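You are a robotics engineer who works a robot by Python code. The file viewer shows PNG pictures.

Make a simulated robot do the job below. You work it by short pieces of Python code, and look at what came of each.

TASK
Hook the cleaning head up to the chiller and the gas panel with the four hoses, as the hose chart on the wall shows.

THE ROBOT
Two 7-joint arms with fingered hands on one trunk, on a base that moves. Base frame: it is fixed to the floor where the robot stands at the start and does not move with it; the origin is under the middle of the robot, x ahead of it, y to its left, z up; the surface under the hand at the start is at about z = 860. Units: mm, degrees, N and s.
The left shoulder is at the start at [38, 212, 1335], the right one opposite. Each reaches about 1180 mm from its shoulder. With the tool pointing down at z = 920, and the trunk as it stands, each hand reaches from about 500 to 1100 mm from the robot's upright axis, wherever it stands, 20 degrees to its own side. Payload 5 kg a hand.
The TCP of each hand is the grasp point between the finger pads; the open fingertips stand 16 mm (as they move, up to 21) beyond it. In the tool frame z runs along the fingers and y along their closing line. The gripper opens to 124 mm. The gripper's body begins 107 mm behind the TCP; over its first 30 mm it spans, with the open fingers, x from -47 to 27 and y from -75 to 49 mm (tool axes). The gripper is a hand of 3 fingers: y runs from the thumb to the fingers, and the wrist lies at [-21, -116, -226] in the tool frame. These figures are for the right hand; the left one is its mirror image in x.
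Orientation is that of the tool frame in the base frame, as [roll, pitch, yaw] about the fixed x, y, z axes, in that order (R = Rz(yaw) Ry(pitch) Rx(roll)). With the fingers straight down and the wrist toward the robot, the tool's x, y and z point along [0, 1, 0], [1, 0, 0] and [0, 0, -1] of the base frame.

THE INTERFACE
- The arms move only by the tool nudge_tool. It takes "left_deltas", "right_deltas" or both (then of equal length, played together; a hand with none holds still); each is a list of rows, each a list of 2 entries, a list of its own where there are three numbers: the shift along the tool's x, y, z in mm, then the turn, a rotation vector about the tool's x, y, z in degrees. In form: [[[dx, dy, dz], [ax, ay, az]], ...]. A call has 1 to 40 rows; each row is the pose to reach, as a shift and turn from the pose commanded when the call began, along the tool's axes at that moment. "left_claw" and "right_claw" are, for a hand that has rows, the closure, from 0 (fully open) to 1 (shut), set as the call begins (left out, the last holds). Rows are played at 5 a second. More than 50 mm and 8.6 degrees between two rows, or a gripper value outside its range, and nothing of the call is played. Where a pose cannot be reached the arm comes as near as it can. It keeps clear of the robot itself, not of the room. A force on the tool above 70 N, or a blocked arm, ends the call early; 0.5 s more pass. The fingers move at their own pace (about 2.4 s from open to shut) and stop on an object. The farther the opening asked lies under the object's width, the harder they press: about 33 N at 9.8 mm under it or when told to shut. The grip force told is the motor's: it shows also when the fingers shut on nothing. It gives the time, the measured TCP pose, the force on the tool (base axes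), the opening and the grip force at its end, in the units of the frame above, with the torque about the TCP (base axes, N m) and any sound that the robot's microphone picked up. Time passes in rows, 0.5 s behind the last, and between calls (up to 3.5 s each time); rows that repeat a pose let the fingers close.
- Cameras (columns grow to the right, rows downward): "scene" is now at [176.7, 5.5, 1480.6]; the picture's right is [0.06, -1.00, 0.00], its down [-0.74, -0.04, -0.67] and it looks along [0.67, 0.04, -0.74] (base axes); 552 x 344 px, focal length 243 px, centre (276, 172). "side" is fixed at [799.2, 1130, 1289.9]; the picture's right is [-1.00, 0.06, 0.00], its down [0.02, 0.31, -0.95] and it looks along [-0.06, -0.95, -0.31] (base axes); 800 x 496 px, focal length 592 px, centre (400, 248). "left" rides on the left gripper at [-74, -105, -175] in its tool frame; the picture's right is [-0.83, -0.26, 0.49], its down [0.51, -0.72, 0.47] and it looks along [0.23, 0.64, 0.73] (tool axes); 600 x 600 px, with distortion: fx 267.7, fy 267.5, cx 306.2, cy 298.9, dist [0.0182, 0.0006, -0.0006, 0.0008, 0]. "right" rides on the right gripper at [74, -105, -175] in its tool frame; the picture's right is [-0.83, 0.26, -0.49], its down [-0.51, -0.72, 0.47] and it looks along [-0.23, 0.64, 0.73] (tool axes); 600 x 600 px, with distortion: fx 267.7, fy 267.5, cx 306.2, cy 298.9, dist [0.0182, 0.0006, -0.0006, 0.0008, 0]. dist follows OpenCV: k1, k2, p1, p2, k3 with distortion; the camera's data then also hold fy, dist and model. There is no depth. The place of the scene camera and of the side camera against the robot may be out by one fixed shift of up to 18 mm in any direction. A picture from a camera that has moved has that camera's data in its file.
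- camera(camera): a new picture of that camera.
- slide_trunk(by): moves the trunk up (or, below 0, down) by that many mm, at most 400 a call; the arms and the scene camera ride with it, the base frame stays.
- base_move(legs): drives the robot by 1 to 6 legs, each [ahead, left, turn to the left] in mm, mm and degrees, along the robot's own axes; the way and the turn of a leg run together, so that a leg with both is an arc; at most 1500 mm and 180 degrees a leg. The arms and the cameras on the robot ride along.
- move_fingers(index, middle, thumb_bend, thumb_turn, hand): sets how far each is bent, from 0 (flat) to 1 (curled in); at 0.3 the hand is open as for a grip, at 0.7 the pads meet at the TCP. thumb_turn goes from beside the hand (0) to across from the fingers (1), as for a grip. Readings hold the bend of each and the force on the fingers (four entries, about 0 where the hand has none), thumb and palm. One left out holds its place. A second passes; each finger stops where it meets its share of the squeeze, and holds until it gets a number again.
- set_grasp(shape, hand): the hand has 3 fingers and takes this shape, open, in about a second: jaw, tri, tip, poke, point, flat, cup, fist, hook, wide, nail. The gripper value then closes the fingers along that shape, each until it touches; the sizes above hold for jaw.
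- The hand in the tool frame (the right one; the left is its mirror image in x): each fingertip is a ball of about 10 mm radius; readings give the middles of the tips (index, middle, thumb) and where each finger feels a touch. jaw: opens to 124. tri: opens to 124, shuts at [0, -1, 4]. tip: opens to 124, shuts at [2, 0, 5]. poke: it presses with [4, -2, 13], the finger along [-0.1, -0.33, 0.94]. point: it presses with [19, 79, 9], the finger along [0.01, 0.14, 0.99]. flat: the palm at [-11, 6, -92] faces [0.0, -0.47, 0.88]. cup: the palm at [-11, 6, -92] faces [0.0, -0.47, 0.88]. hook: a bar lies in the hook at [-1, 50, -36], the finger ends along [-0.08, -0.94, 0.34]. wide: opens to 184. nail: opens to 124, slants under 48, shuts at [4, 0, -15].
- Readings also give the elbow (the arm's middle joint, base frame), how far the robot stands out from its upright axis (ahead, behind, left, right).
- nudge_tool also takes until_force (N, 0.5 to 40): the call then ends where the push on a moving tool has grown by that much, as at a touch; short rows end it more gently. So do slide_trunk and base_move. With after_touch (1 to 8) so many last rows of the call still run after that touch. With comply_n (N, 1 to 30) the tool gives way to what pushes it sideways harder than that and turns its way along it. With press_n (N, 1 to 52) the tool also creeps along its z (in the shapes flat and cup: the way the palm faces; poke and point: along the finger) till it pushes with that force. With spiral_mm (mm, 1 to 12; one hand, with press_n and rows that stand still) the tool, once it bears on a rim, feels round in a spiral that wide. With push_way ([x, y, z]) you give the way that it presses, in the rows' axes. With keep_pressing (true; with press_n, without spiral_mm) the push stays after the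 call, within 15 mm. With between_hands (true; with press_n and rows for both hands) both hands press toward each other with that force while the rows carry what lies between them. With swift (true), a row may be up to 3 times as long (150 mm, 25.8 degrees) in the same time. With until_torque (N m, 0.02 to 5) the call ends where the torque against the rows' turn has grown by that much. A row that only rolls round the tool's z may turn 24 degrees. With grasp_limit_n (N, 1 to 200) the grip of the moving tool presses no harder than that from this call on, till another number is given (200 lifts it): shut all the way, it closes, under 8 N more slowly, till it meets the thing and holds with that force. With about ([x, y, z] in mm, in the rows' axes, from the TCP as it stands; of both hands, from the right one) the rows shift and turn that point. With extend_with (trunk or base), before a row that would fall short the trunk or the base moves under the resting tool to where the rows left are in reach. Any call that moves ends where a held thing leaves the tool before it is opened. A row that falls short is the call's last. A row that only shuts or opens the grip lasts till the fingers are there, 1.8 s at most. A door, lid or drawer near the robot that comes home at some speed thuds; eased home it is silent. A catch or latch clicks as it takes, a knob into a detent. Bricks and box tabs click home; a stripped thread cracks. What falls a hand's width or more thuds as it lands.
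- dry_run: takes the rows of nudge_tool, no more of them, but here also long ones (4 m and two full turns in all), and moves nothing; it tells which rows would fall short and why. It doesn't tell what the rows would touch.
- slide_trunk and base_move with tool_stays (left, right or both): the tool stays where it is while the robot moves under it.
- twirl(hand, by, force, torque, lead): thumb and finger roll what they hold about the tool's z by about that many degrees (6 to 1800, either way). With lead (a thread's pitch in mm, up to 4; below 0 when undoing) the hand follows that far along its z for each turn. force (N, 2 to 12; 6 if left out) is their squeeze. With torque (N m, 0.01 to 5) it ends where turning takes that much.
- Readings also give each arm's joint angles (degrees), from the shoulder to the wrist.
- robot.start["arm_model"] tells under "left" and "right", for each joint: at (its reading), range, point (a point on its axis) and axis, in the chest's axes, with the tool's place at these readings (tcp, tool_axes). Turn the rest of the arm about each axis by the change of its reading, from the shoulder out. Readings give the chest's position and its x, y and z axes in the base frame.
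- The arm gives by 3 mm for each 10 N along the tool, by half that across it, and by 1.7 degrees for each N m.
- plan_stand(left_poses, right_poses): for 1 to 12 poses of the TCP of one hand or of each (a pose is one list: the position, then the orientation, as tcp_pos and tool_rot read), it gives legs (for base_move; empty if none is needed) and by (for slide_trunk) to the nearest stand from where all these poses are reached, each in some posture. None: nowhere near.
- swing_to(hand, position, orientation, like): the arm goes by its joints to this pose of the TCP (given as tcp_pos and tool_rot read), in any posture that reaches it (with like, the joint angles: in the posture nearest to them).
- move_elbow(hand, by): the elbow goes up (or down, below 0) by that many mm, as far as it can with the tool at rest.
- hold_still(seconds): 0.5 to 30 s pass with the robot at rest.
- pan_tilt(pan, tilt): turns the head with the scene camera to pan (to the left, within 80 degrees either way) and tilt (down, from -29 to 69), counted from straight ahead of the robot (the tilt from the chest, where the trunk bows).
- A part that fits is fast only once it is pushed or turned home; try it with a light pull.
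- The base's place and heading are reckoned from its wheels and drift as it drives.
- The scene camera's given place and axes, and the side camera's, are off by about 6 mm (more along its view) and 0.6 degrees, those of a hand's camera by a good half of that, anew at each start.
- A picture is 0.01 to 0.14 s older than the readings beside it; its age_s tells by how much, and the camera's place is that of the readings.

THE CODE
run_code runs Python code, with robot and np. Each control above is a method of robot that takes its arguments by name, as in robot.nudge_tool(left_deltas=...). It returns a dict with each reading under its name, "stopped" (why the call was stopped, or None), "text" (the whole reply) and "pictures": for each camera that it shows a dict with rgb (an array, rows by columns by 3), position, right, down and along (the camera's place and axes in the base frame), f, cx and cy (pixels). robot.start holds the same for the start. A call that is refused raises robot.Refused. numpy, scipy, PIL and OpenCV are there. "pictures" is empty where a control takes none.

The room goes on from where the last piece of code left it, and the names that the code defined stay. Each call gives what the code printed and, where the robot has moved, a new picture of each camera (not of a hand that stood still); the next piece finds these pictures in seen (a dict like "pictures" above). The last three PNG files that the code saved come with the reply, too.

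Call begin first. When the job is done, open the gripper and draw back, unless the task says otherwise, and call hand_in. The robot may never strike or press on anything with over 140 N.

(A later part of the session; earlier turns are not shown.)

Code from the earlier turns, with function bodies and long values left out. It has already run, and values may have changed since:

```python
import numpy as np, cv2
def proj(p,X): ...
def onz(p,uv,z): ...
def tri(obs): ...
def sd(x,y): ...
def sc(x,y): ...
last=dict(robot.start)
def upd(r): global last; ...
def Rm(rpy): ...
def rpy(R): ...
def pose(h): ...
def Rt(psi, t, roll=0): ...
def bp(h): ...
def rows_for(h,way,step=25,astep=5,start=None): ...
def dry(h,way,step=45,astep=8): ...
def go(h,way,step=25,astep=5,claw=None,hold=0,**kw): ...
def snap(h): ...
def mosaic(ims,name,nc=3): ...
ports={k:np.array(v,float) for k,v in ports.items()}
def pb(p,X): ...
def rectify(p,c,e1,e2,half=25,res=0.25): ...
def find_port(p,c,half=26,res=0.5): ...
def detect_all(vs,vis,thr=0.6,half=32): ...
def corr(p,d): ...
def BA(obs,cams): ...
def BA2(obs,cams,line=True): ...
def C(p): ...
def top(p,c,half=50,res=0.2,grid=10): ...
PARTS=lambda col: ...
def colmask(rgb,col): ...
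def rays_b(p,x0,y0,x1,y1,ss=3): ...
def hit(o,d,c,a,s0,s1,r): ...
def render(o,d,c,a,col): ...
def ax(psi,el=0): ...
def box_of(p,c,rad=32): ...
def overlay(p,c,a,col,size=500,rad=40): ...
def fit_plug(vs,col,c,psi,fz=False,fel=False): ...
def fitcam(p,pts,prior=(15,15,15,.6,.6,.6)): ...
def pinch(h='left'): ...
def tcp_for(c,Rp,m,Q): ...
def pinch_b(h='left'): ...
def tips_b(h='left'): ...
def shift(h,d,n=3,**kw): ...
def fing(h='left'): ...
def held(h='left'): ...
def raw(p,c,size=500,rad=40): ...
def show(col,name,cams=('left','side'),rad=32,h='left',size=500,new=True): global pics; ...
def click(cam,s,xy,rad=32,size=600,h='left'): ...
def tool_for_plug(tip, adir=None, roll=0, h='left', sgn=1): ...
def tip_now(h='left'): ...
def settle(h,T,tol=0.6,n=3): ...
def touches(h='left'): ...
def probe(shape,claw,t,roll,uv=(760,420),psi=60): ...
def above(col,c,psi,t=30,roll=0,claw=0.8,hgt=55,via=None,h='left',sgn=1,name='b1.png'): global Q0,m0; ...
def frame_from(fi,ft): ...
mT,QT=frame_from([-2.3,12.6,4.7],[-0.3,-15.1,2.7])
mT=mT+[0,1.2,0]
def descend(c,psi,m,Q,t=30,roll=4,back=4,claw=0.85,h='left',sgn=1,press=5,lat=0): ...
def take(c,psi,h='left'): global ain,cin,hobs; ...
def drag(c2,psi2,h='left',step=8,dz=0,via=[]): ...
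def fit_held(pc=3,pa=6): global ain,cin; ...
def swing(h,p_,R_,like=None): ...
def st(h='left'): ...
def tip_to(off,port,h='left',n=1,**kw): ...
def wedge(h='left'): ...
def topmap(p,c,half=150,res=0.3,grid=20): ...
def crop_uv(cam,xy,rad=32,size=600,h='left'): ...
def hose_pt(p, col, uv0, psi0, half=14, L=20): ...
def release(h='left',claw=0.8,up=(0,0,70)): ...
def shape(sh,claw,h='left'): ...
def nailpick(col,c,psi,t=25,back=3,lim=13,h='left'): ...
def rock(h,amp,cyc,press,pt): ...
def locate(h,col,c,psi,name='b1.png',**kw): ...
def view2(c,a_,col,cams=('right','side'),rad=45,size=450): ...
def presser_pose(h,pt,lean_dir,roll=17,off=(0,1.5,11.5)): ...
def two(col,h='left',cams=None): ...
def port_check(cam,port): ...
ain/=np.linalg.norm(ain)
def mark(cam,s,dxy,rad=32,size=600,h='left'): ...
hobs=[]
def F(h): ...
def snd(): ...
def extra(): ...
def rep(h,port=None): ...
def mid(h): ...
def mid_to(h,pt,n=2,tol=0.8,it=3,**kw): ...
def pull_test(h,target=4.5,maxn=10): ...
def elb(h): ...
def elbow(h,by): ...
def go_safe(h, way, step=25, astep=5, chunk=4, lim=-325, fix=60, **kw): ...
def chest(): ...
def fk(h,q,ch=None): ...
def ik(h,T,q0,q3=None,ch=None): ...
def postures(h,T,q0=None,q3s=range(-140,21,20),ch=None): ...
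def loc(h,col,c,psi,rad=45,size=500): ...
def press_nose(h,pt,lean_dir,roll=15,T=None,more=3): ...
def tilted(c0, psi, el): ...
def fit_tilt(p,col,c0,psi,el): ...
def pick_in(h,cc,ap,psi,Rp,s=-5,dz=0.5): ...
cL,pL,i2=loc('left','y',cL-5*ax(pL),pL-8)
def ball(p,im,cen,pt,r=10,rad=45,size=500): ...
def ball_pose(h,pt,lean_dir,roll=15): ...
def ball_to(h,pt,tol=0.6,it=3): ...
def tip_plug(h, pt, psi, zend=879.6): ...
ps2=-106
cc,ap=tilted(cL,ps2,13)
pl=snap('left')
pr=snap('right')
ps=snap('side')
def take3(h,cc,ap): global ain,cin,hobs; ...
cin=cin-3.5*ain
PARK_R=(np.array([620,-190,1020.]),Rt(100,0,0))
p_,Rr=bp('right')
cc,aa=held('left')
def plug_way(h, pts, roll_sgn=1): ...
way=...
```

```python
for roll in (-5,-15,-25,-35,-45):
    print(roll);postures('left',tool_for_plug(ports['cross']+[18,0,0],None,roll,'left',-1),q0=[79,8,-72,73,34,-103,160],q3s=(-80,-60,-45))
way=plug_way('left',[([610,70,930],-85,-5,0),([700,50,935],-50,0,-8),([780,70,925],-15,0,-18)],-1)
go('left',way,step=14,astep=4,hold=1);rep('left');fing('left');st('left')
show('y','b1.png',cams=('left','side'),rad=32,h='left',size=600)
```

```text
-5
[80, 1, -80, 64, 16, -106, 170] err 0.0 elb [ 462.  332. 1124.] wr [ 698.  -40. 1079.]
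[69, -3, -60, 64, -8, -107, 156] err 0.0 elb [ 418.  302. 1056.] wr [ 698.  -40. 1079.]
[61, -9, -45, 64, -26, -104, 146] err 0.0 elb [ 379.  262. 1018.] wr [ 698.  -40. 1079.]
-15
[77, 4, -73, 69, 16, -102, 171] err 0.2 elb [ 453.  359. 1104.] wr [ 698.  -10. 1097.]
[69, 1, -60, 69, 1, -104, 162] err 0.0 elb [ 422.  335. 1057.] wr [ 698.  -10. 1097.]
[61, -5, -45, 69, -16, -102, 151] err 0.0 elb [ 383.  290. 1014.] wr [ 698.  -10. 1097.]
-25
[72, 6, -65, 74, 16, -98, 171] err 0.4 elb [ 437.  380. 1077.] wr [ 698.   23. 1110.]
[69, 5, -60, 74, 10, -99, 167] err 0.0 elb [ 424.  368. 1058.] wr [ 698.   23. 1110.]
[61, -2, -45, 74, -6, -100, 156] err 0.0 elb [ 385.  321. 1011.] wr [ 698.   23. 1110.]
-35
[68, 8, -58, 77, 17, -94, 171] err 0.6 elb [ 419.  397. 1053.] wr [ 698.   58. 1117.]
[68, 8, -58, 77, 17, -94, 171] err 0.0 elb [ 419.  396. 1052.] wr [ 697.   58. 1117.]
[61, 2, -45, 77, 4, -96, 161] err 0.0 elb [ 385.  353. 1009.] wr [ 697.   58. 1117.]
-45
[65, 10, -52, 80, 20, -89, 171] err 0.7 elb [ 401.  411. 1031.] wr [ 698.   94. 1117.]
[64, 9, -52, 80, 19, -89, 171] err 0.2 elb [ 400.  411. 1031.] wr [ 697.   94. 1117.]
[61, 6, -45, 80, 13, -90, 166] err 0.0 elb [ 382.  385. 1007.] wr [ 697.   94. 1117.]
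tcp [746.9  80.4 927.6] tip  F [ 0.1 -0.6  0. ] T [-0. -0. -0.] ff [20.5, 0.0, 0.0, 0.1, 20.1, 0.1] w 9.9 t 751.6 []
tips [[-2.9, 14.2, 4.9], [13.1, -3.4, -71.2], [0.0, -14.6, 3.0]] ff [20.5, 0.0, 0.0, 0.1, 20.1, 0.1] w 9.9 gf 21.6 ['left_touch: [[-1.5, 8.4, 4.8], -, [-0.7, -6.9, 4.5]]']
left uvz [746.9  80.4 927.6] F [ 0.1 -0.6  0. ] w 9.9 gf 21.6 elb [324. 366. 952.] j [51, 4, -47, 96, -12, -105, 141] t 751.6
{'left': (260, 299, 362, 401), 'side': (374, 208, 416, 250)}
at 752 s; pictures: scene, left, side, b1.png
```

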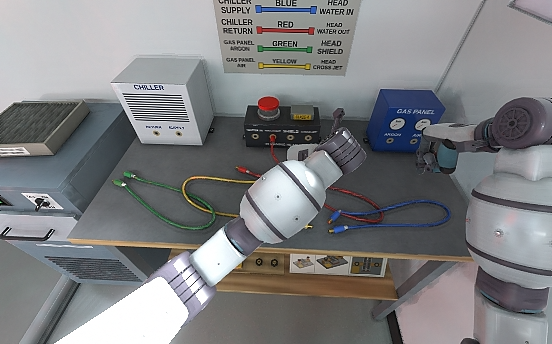

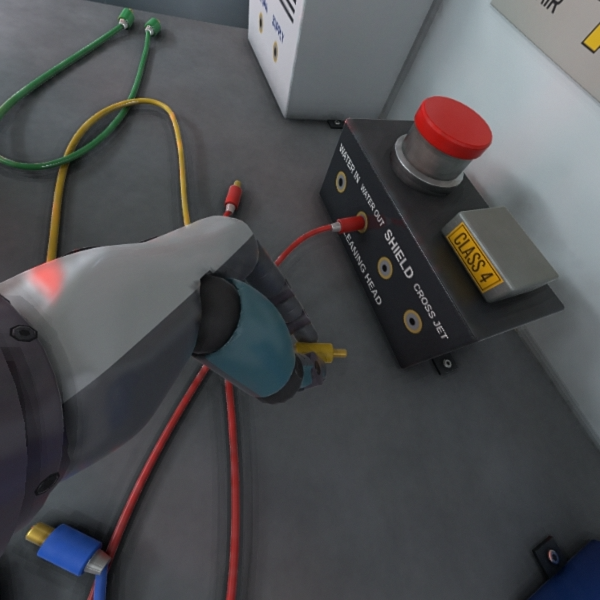

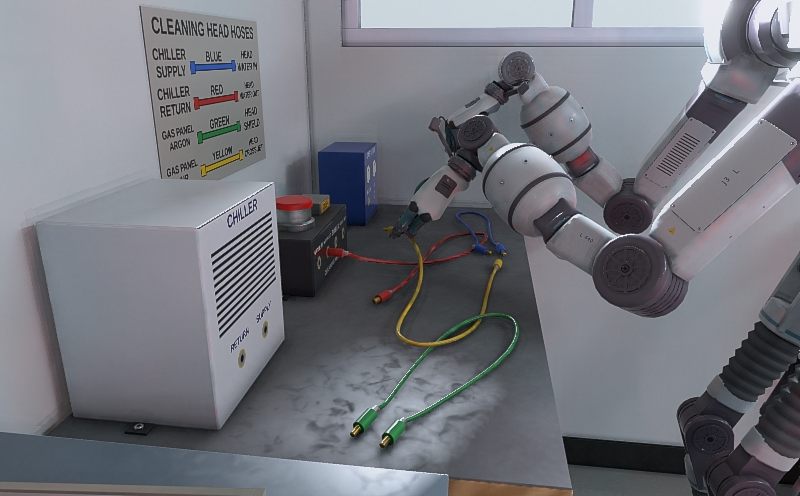

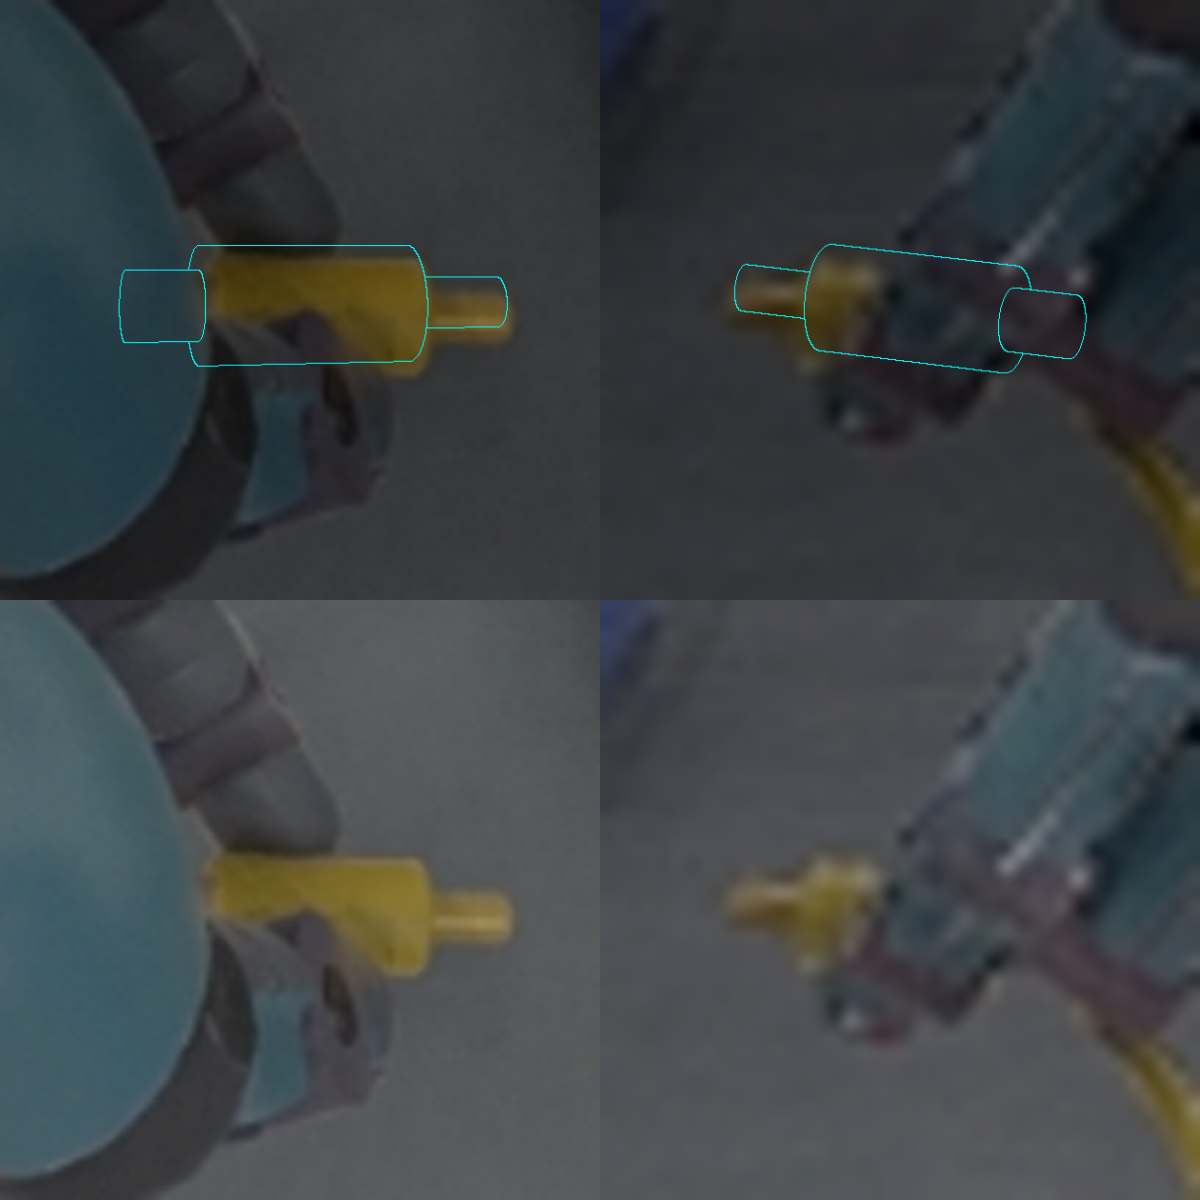

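```python
L_='left';hobs=[]
mark('left',28.5,(6,15));mark('left',15,(5,13));mark('left',-12,(5,10));mark('side',28.5,(-9,18));mark('side',15,(-10,16))
fit_held()
T1=tool_for_plug(ports['cross']-[30,0,-2],None,-15,'left',-1);T2=tool_for_plug(ports['cross']-[9,0,0],None,-15,'left',-1)
print(dry('left',[T1,T2]))
go('left',[T1],step=12,astep=3,hold=1);go('left',[T2],step=5,hold=2,until_force=4);settle('left',T2,0.8,2);st('left');fing('left')
show('y','b1.png',cams=('left','side'),rad=32,h='left',size=600)
for k in ('left','side'): port_check(k,'cross')
print(tip_now(L_)[0]-ports['cross'],tip_now(L_)[1].round(3).tolist())
```

```text
change [1.1 0.2 3.8 0.8 1.7] res [-0.2 -0.1  0.   0.   0.3 -0.   0.2 -0.2  0.2  0.1] cin [-2.2 -0.6  9.6] ain [-0.738, -0.145, 0.66]
every row is in reach
left fingertips at the last pose, as now bent (base frame): [[828.0, -67.0, 913.0], [767.0, -69.0, 964.0], [824.0, -95.0, 921.0]]
STOPPED stopped in row 3 (left hand): the held thing left the tool; the commanded pose is now the measured one
err [ 1.1  0.6 -1.5] 0.24
left uvz [823.7  82.9 918. ] F [-0.1  0.3  0.8] w 0.0 gf 5.3 elb [ 392.  318. 1022.] j [63, -2, -52, 74, -8, -108, 157] t 761.4
tips [[-3.0, 8.0, 5.9], [13.1, -4.2, -57.2], [-0.3, -10.9, 4.4]] ff [0.1, 0.0, 0.0, 0.1, 0.1, 0.0] w 0.0 gf 5.3 []
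{'left': (262, 302, 362, 402), 'side': (338, 213, 380, 255)}
left port seen off by [ 0.  -1.7  4.5] 0.9
side port seen off by [0.  3.2 1.3] 0.41
[-7.9  0.7 -1.5] [1.0, 0.009, -0.002]
at 762 s; pictures: scene, left, side, b1.png
```

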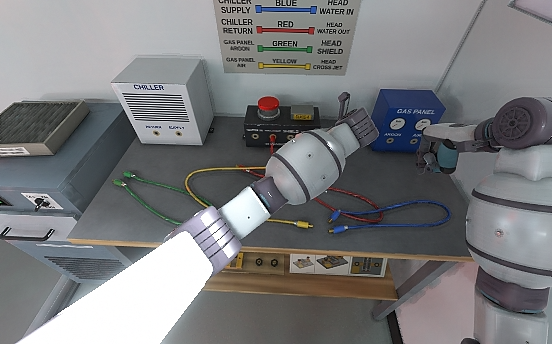

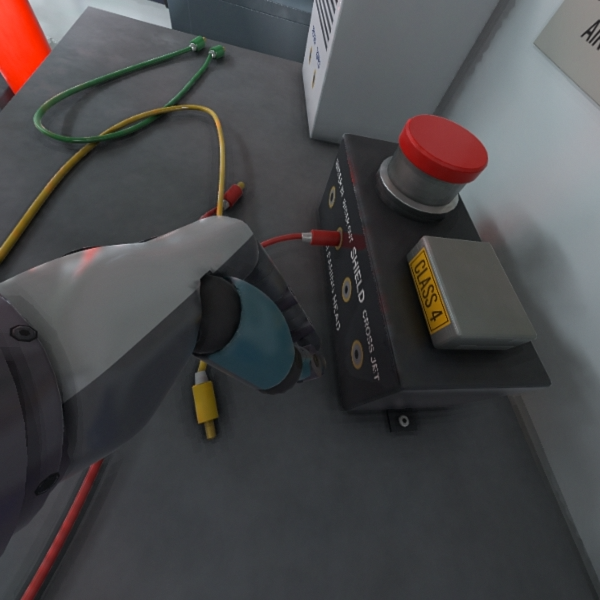

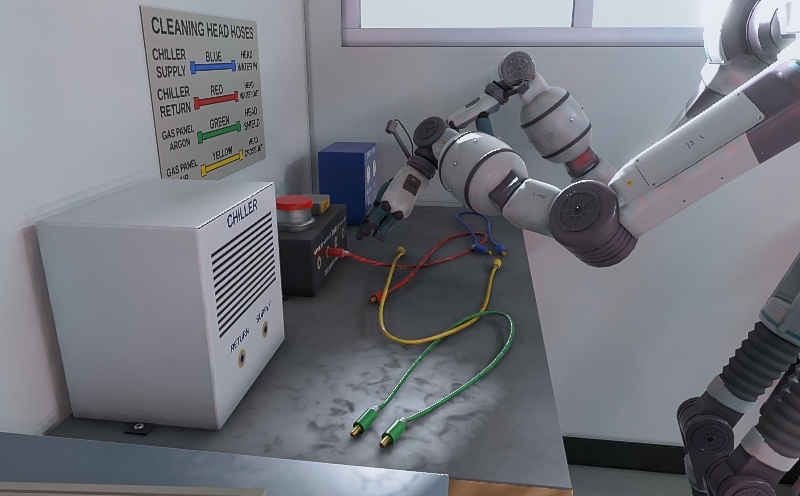

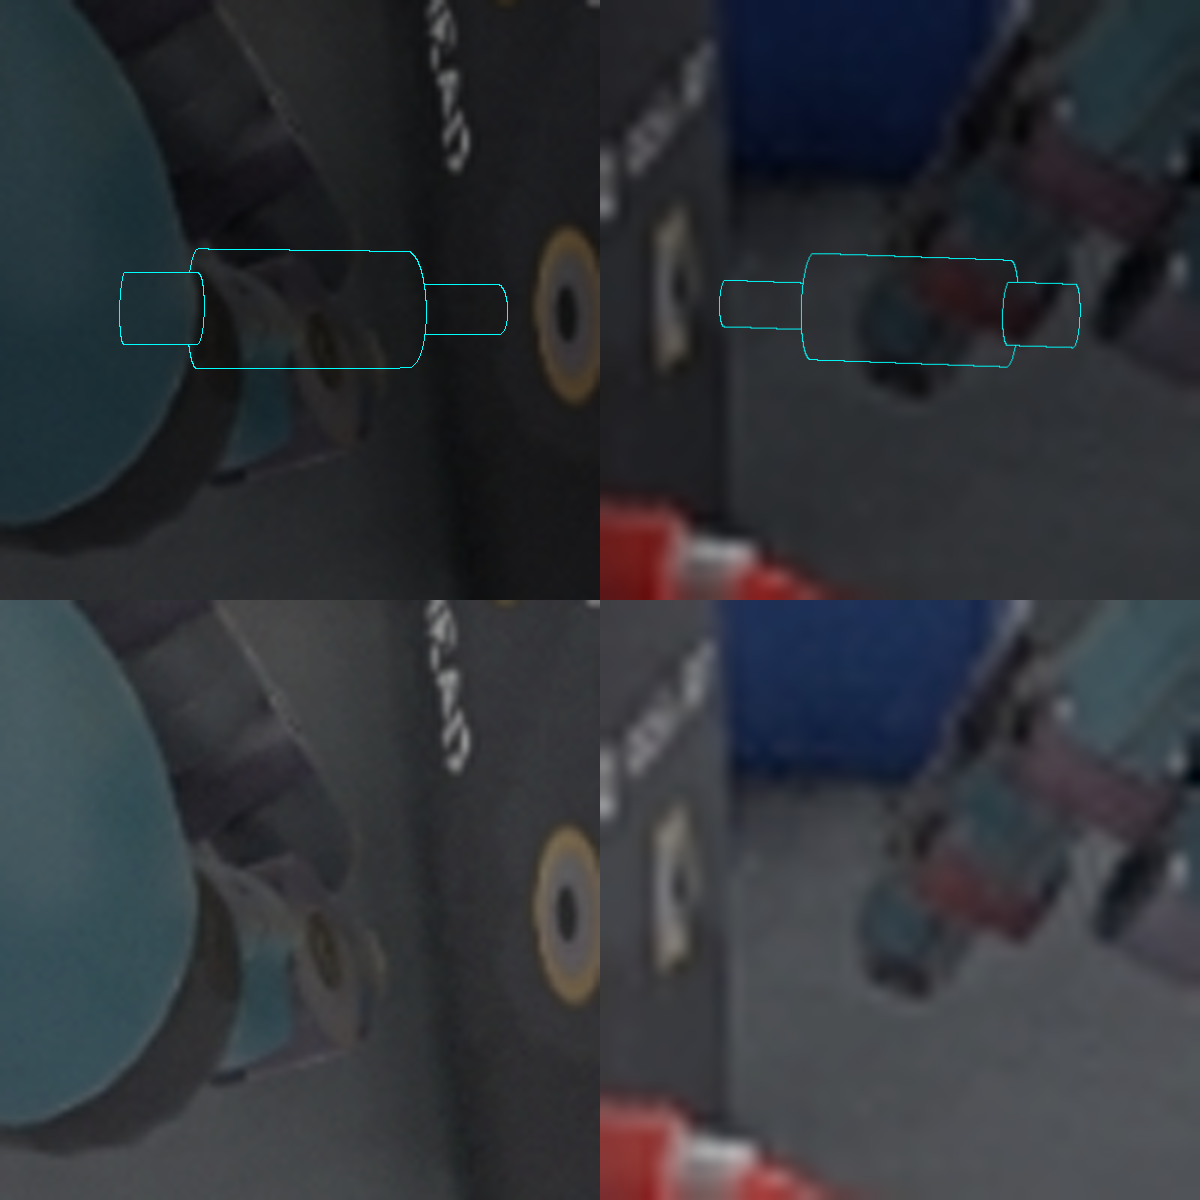

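```python
p_,Rl=bp('left')
go('left',[(p_+[-50,0,40],Rl)],step=20,claw=0.85,hold=0)
c=np.array([745,40,868.]);psi=-80
Tk=tcp_for([*(c-42*ax(psi))[:2],950],Rt(psi+180,-27,1.5),mT,QT)
print(dry('left',[Tk]));go('left',[Tk],step=20,astep=5,hold=3);st('left')
pl=snap('left');mosaic([topmap(pl,[700,100,866],200,0.5,20)[:800,:800]],'b1.png',1)
```

```text
every row is in reach
left fingertips at the last pose, as now bent (base frame): [[762.0, -64.0, 949.0], [734.0, -25.0, 997.0], [722.0, -65.0, 949.0]]
left uvz [740.3  83.3 951.4] F [ 1.3 -0.5 -0.2] w 17.5 gf 0.0 elb [ 362.  533. 1033.] j [62, 25, -56, 104, 20, -75, 86] t 768.3
at 768 s; pictures: scene, left, side, b1.png
```

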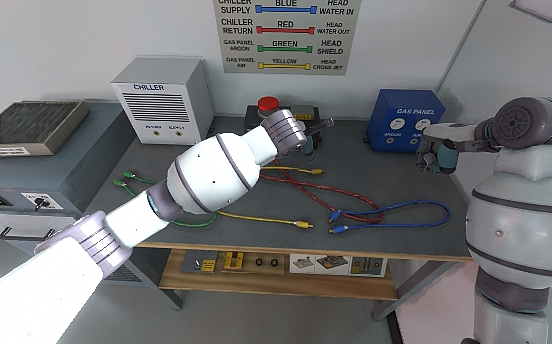

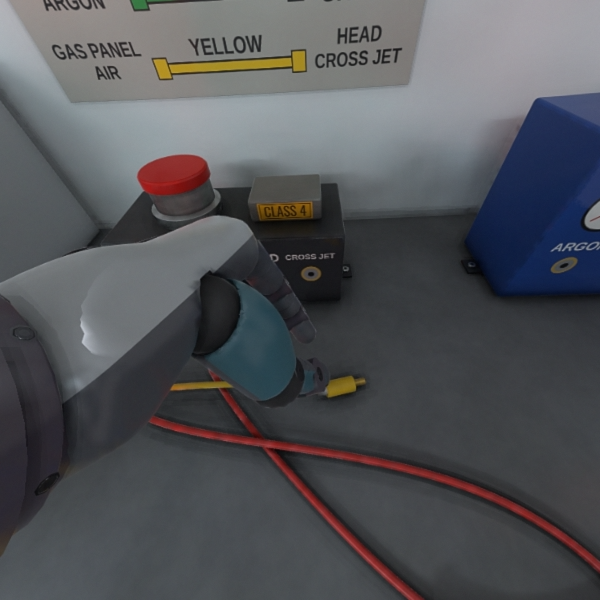

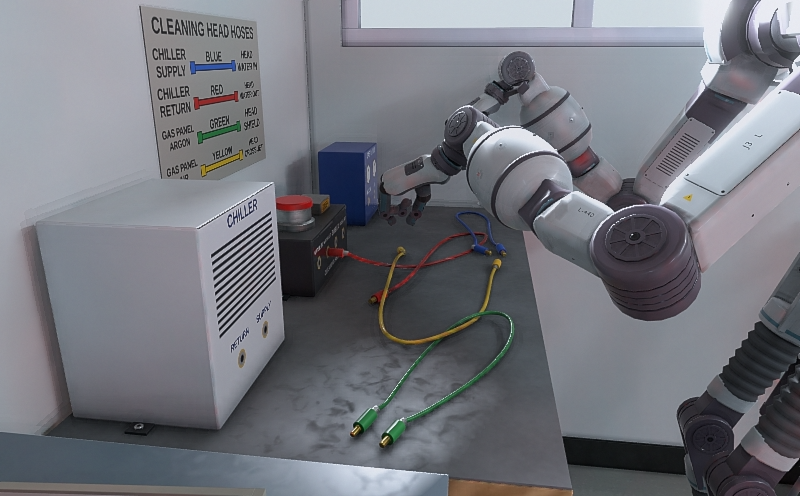

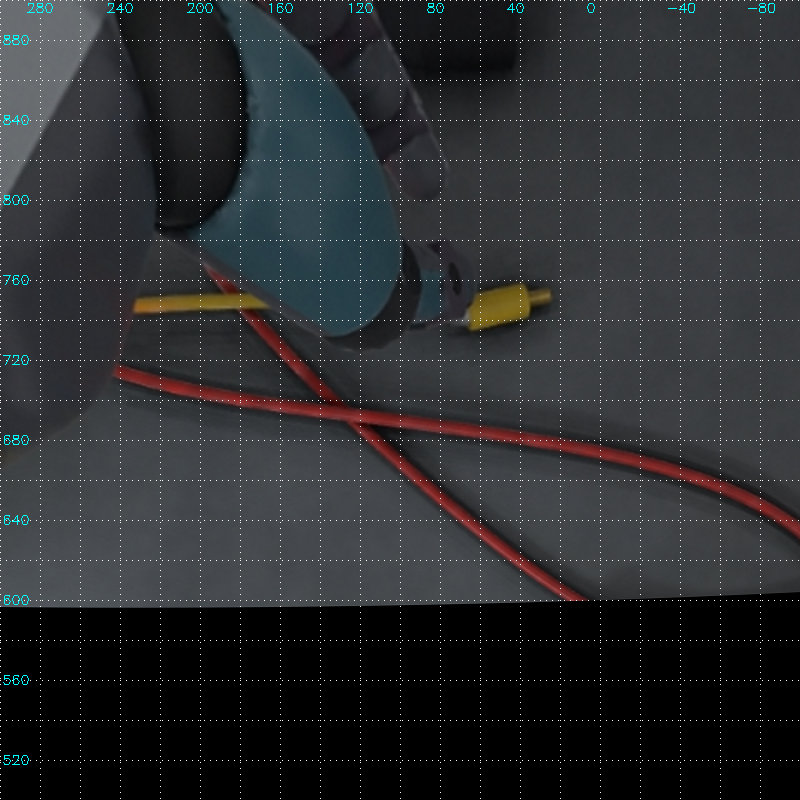

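```python
c=np.array([746,51,868.]);psi=-78
pt=c+25*ax(psi)
Tp=ball_pose('right',[pt[0],pt[1]-6,925],psi)
postures('right',ball_pose('right',[pt[0],pt[1],878],psi),q3s=(-50,-35,-20,-5))
print(dry('right',[(Tp[0]+[0,-40,60],Tp[1]),Tp]))
go_safe('right',[(Tp[0]+[0,-40,60],Tp[1]),Tp],step=20,astep=5,chunk=3,lim=-295,fix=-40)
pl=snap('left');pr=snap('right');ps=snap('side')
for el in (0,5,10,15,19): print(el,fit_tilt(pl,'y',c,psi,el))
for el in (0,5,10,15,19): print(el,fit_tilt(pr,'y',c,psi,el))
cc,ap,ps2,_=fit_tilt(pl,'y',c,psi,10)
mosaic([overlay(p,cc,ap,'y',500,45) for p in (pl,pr,ps)]+[raw(p,cc,500,45) for p in (pl,pr,ps)],'b1.png',3)
```

```text
[70, 28, -50, 61, 104, -83, -84] err 0.0 elb [ 390. -267. 1091.] wr [ 813. -137. 1070.]
[64, 23, -35, 61, 92, -91, -83] err 0.0 elb [ 381. -233. 1054.] wr [ 813. -137. 1070.]
[60, 16, -20, 61, 79, -99, -84] err 0.0 elb [ 375. -187. 1024.] wr [ 813. -137. 1070.]
[59, 8, -5, 61, 64, -107, -87] err 0.0 elb [ 374. -131. 1006.] wr [ 813. -137. 1070.]
every row is in reach
right fingertips at the last pose, as now bent (base frame): [[741.0, -127.0, 926.0], [759.0, -147.0, 984.0], [737.0, -145.0, 977.0]]
right uvz [758.   20.4 928.6] F [-0.4  0.1 -0.4] w 0.2 gf 0.1 elb [ 381. -199. 1037.] j [62, 18, -21, 64, 81, -100, -80] t 776.6
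0 (array([745. ,  50.1, 868. ]), array([ 0.3, -1. ,  0. ]), np.float64(-75.0744036616517), np.float64(0.14597901067984279))
5 (array([744.4,  50.4, 869.3]), array([ 0.3, -1. , -0.1]), np.float64(-73.79077498073185), np.float64(0.15841017194524046))
10 (array([743.9,  50.8, 870.5]), array([ 0.3, -0.9, -0.2]), np.float64(-72.35407981056429), np.float64(0.17478524514748967))
15 (array([743.4,  51. , 871.6]), array([ 0.3, -0.9, -0.3]), np.float64(-70.80880028842923), np.float64(0.19028195934631253))
19 (array([743.1,  51.1, 872.4]), array([ 0.3, -0.9, -0.3]), np.float64(-70.0803487212474), np.float64(0.2031785710004793))
0 (array([746.3,  54.7, 868. ]), array([ 0.1, -1. ,  0. ]), np.float64(-86.19316660221607), np.float64(0.44028958235517107))
5 (array([746.3,  54.6, 869.3]), array([ 0.1, -1. , -0.1]), np.float64(-85.18341044355134), np.float64(0.44421315986435433))
10 (array([746.4,  53. , 870.5]), array([ 0.1, -1. , -0.2]), np.float64(-83.70298214886257), np.float64(0.4483774289200218))
15 (array([746.7,  52.5, 871.6]), array([ 0.1, -1. , -0.3]), np.float64(-83.13585950541044), np.float64(0.45080271831034935))
19 (array([746.8,  51.1, 872.4]), array([ 0.1, -0.9, -0.3]), np.float64(-81.68058410382694), np.float64(0.4537414963769419))
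at 777 s; pictures: scene, right, side, b1.png
```

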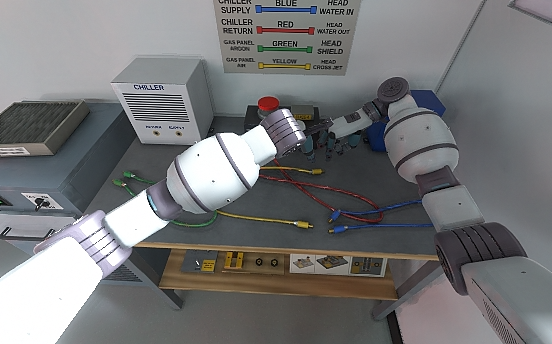

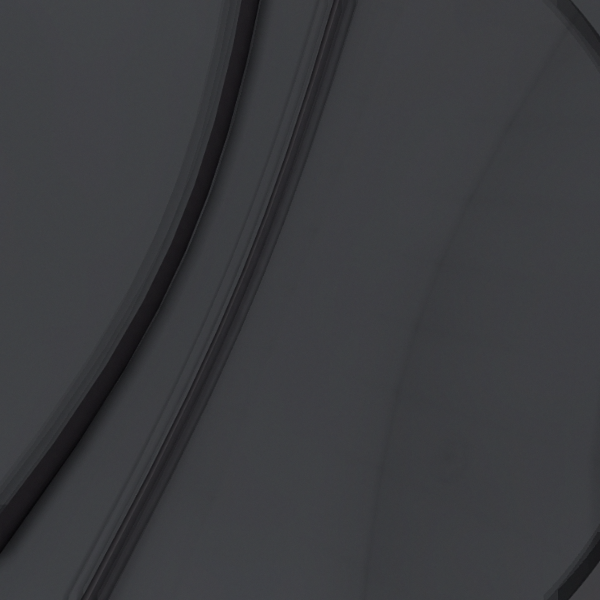

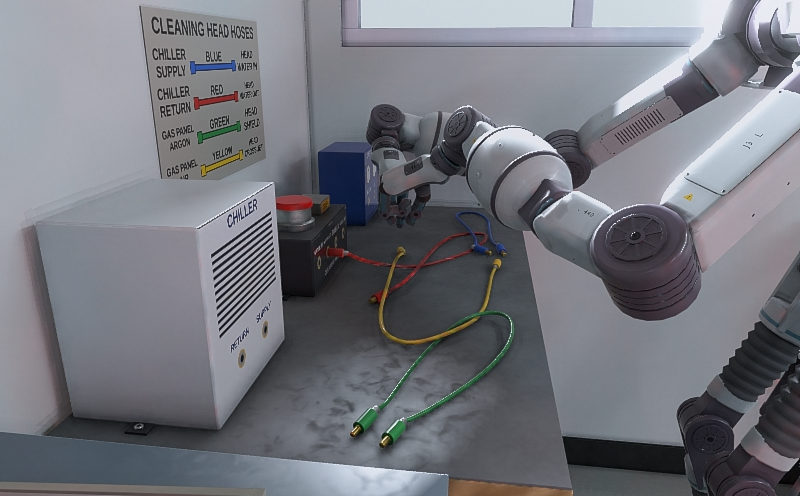

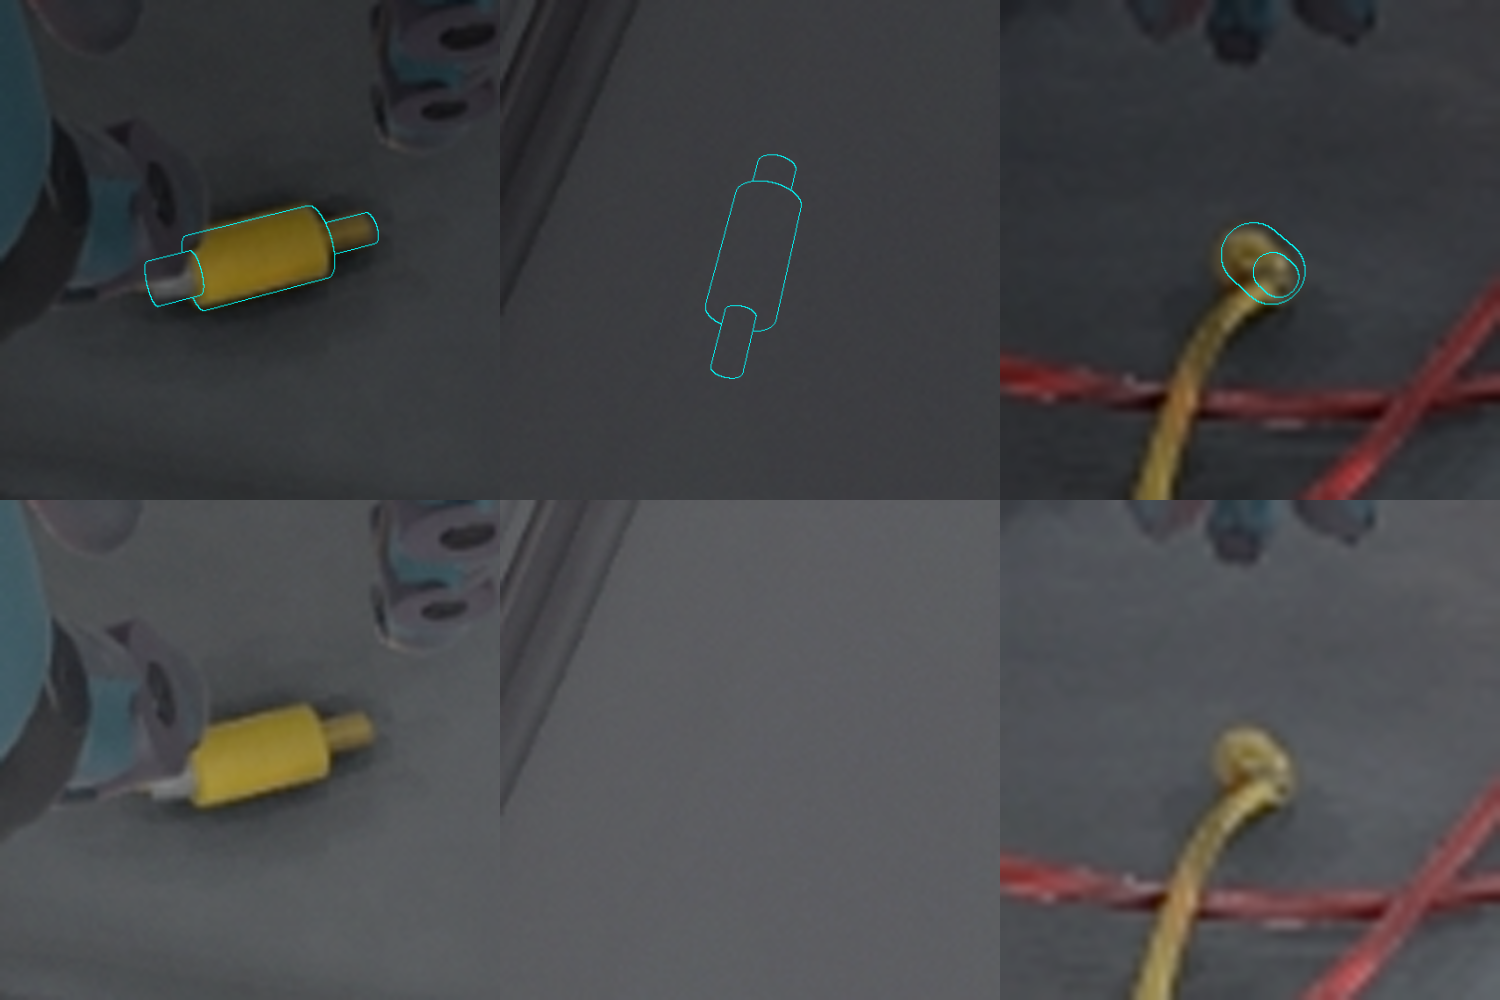

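```python
elbow('right',70)
cL,pL,i2=loc('left','y',[745,50,868],-75)
pt=cL+25.3*ax(pL)
Tp=ball_pose('right',[pt[0],pt[1]-4,905],pL-12);go('right',[Tp],step=8,astep=3,hold=2);st('right')
cR,pR,i1=loc('right','y',cL,pL);cL,pL,i2=loc('left','y',cL,pL)
pl=snap('left');pr=snap('right');ps=snap('side');ft=tips_b('right')[0]
mosaic([ball(pr,i1,cR,ft),ball(pl,i2,cL,ft),ball(ps,overlay(ps,cL,ax(pL),'y',500,45),cL,ft)],'b1.png',3);print(ft)
```

```text
right uvz [757.7  20.6 928.1] F [-0.1 -0.7  0.5] w 0.2 gf 0.0 elb [ 393. -278. 1102.] j [71, 30, -48, 65, 104, -85, -81] t 778.0
left sees [744.8  50.6 868. ] -75.6 0.142
right uvz [754.6  20.3 909.3] F [ 0.  -0.6  0. ] w 0.2 gf 0.1 elb [ 365. -298. 1082.] j [67, 32, -47, 71, 102, -76, -73] t 779.4
right sees [745.7  54.9 868. ] -77.9 0.118
left sees [744.8  50.6 868. ] -75.5 0.138
[749.5  22.3 905.4]
at 779 s; pictures: scene, right, side, b1.png
```

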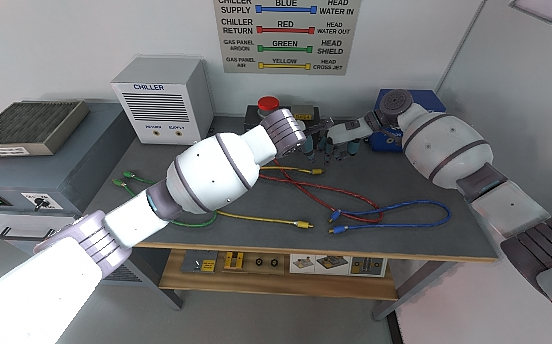

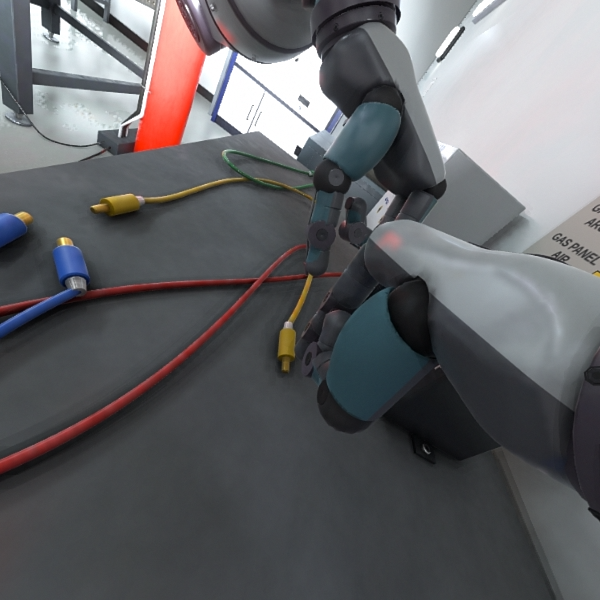

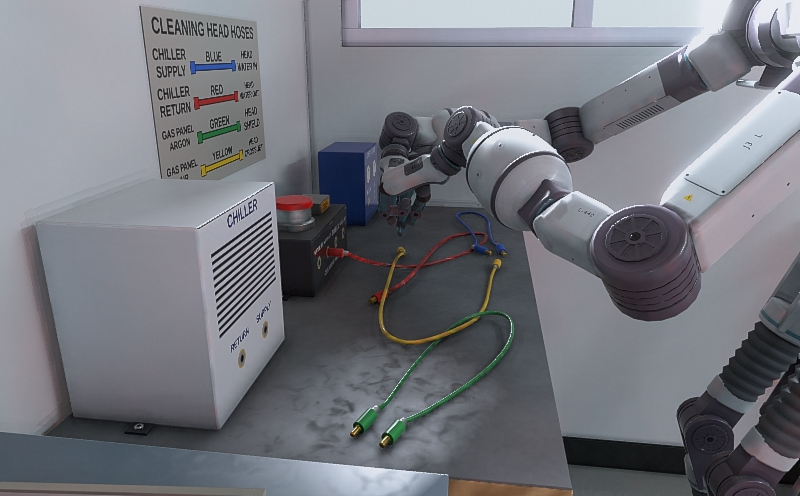

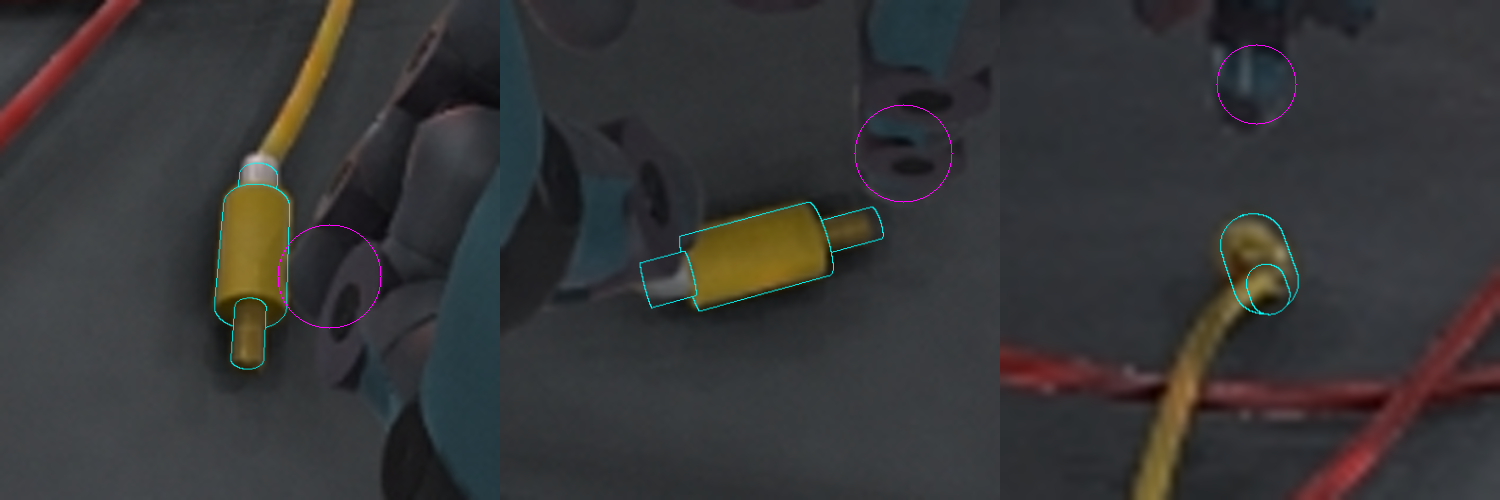

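```python
ps2=-76.3;cRr=np.array([745.2,53.2,868]);pt=cRr+26.3*ax(ps2)
ball_to('right',[pt[0],pt[1],888])
cc,ap=tilted(cL,ps2,15);Rp=Rt(ps2+180,-27,1.5)
T=pick_in('left',cc,ap,ps2,Rp,s=-10,dz=-0.5)
ball_to('right',[pt[0],pt[1],886.5],it=2)
def tip_plug(h,pt,psi,zend=878.2,fwd=3):
    for zt,fw in ((882,0.3),(880,1.5),(zend,fwd),(zend,fwd)):
        d=np.array([pt[0],pt[1],zt])+fw*ax(psi)-tips_b(h)[0]
        if d[2]>-0.7: continue
        d[:2]*=0.6
        shift(h,d,n=1,step=1.2);print('ball',tips_b(h)[0],'F',F(h),last[h+'_finger forces'][0])
        if last[h+'_finger forces'][0]>4: break
tip_plug('right',pt,ps2)
pl=snap('left');pr=snap('right');ps=snap('side')
mosaic([overlay(p,cc,ap,'y',500,45) for p in (pl,pr,ps)]+[raw(p,cc,500,45) for p in (pl,pr,ps)],'b1.png',3);print(mid('left'),F('left'))
```

```text
ball err [0.5 0.2 0.1]
err [ 0.5 -1.3 -1.2] 0.27
err [0.9 0.9 0.4] 0.27
pin [743.1  57.4 874.2] mid [743.9  58.4 874.5] F [-0.1 -2.1  2.7] [0.1, 0.1, 0.1, 0.0, 2.6, 0.1]
[[762.6  64.3 874.4]
 [725.1  52.6 874.5]]
ball err [ 0.2 -0.5  2. ]
ball [752.3  24.9 882.2] F [-0.1 -0.7 -0.3] 0.0
ball [750.6  25.9 879.4] F [ 0.3 -1.   0.2] 0.3
ball [752.2  28.3 878.1] F [-0.5 -0.3  0. ] 0.5
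[743.9  58.9 874.7] [ 0.1 -0.6  4.5]
at 797 s; pictures: scene, right, left, side, b1.png
```

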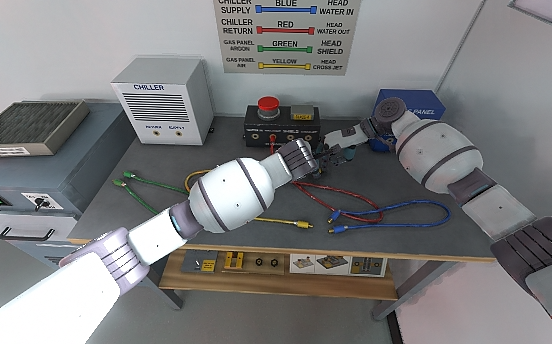

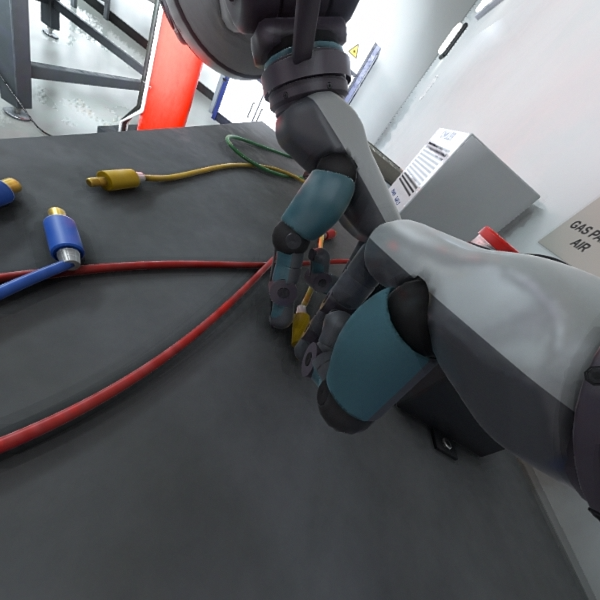

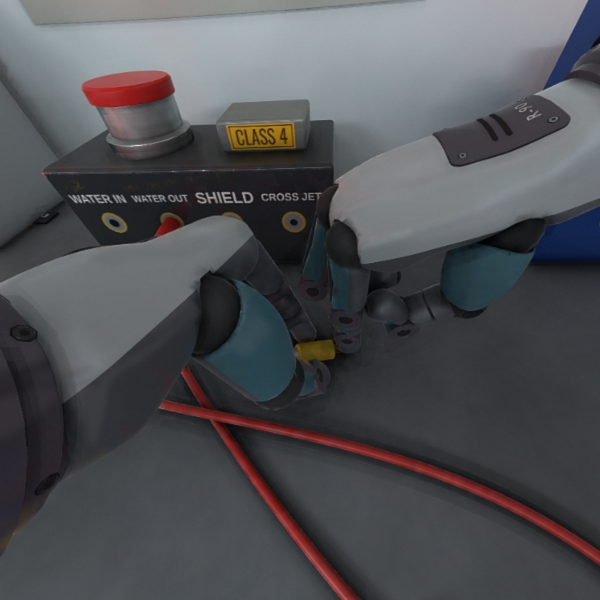

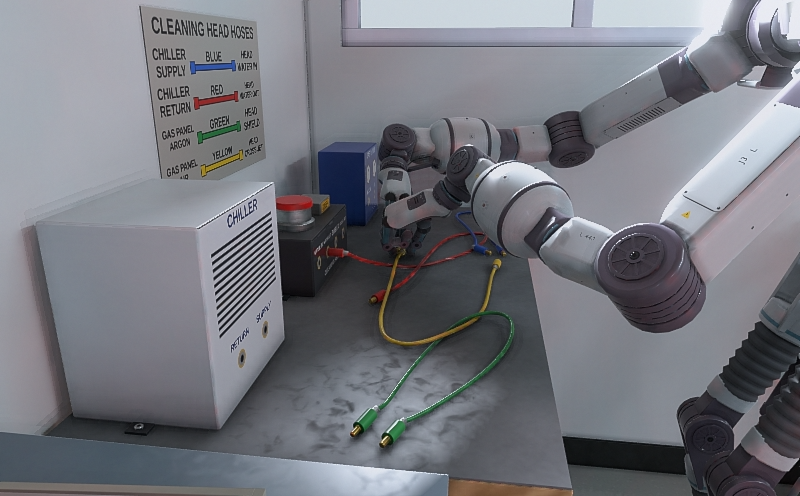

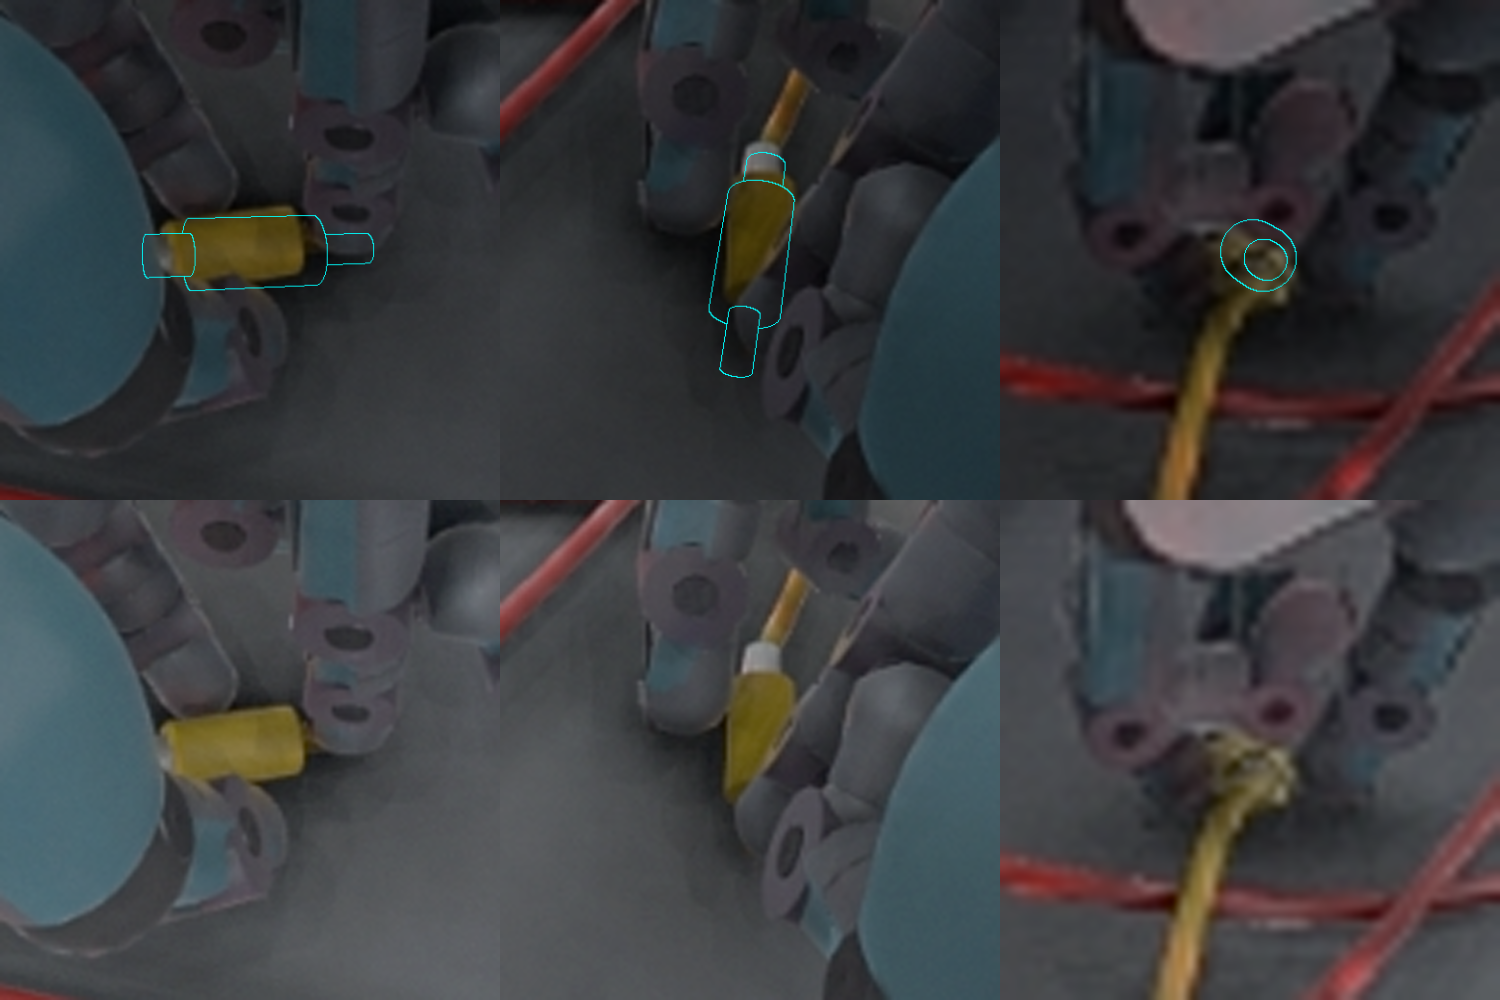

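```python
shift('left',-3.5*ax(ps2)+[0,0,1.2],n=1,step=2);print(mid('left'),F('left'))
shift('right',1.2*ax(ps2)+[0,0,-2.2],n=2,step=1);print('ball',tips_b('right')[0],'F',F('right'),last['right_finger forces'][0]);fing('right')
cc,ap=tilted(cL-3.5*ax(ps2),ps2,17)
pl=snap('left');pr=snap('right');ps=snap('side')
mosaic([overlay(p,cc,ap,'y',500,45) for p in (pl,pr,ps)]+[raw(p,cc,500,45) for p in (pl,pr,ps)],'b1.png',3);print(mid('left'),F('left'))
```

```text
[742.6  62.2 874. ] [ 1.1 -1.3  2.3]
ball [752.9  25.7 876.4] F [-0.2 -0.2  2.3] 1.0
tips [[3.6, 1.2, 4.4], [-12.6, -4.3, -56.8], [9.3, -3.5, -49.8]] ff [1.0, 0.0, 0.1, 0.1, 0.0, 0.1] w 0.2 gf 0.0 ['right_touch: [[2.1, 4.1, 14.4], -, -]']
[742.3  62.3 873.9] [ 0.5 -0.1  3.9]
at 800 s; pictures: scene, left, side, b1.png
```

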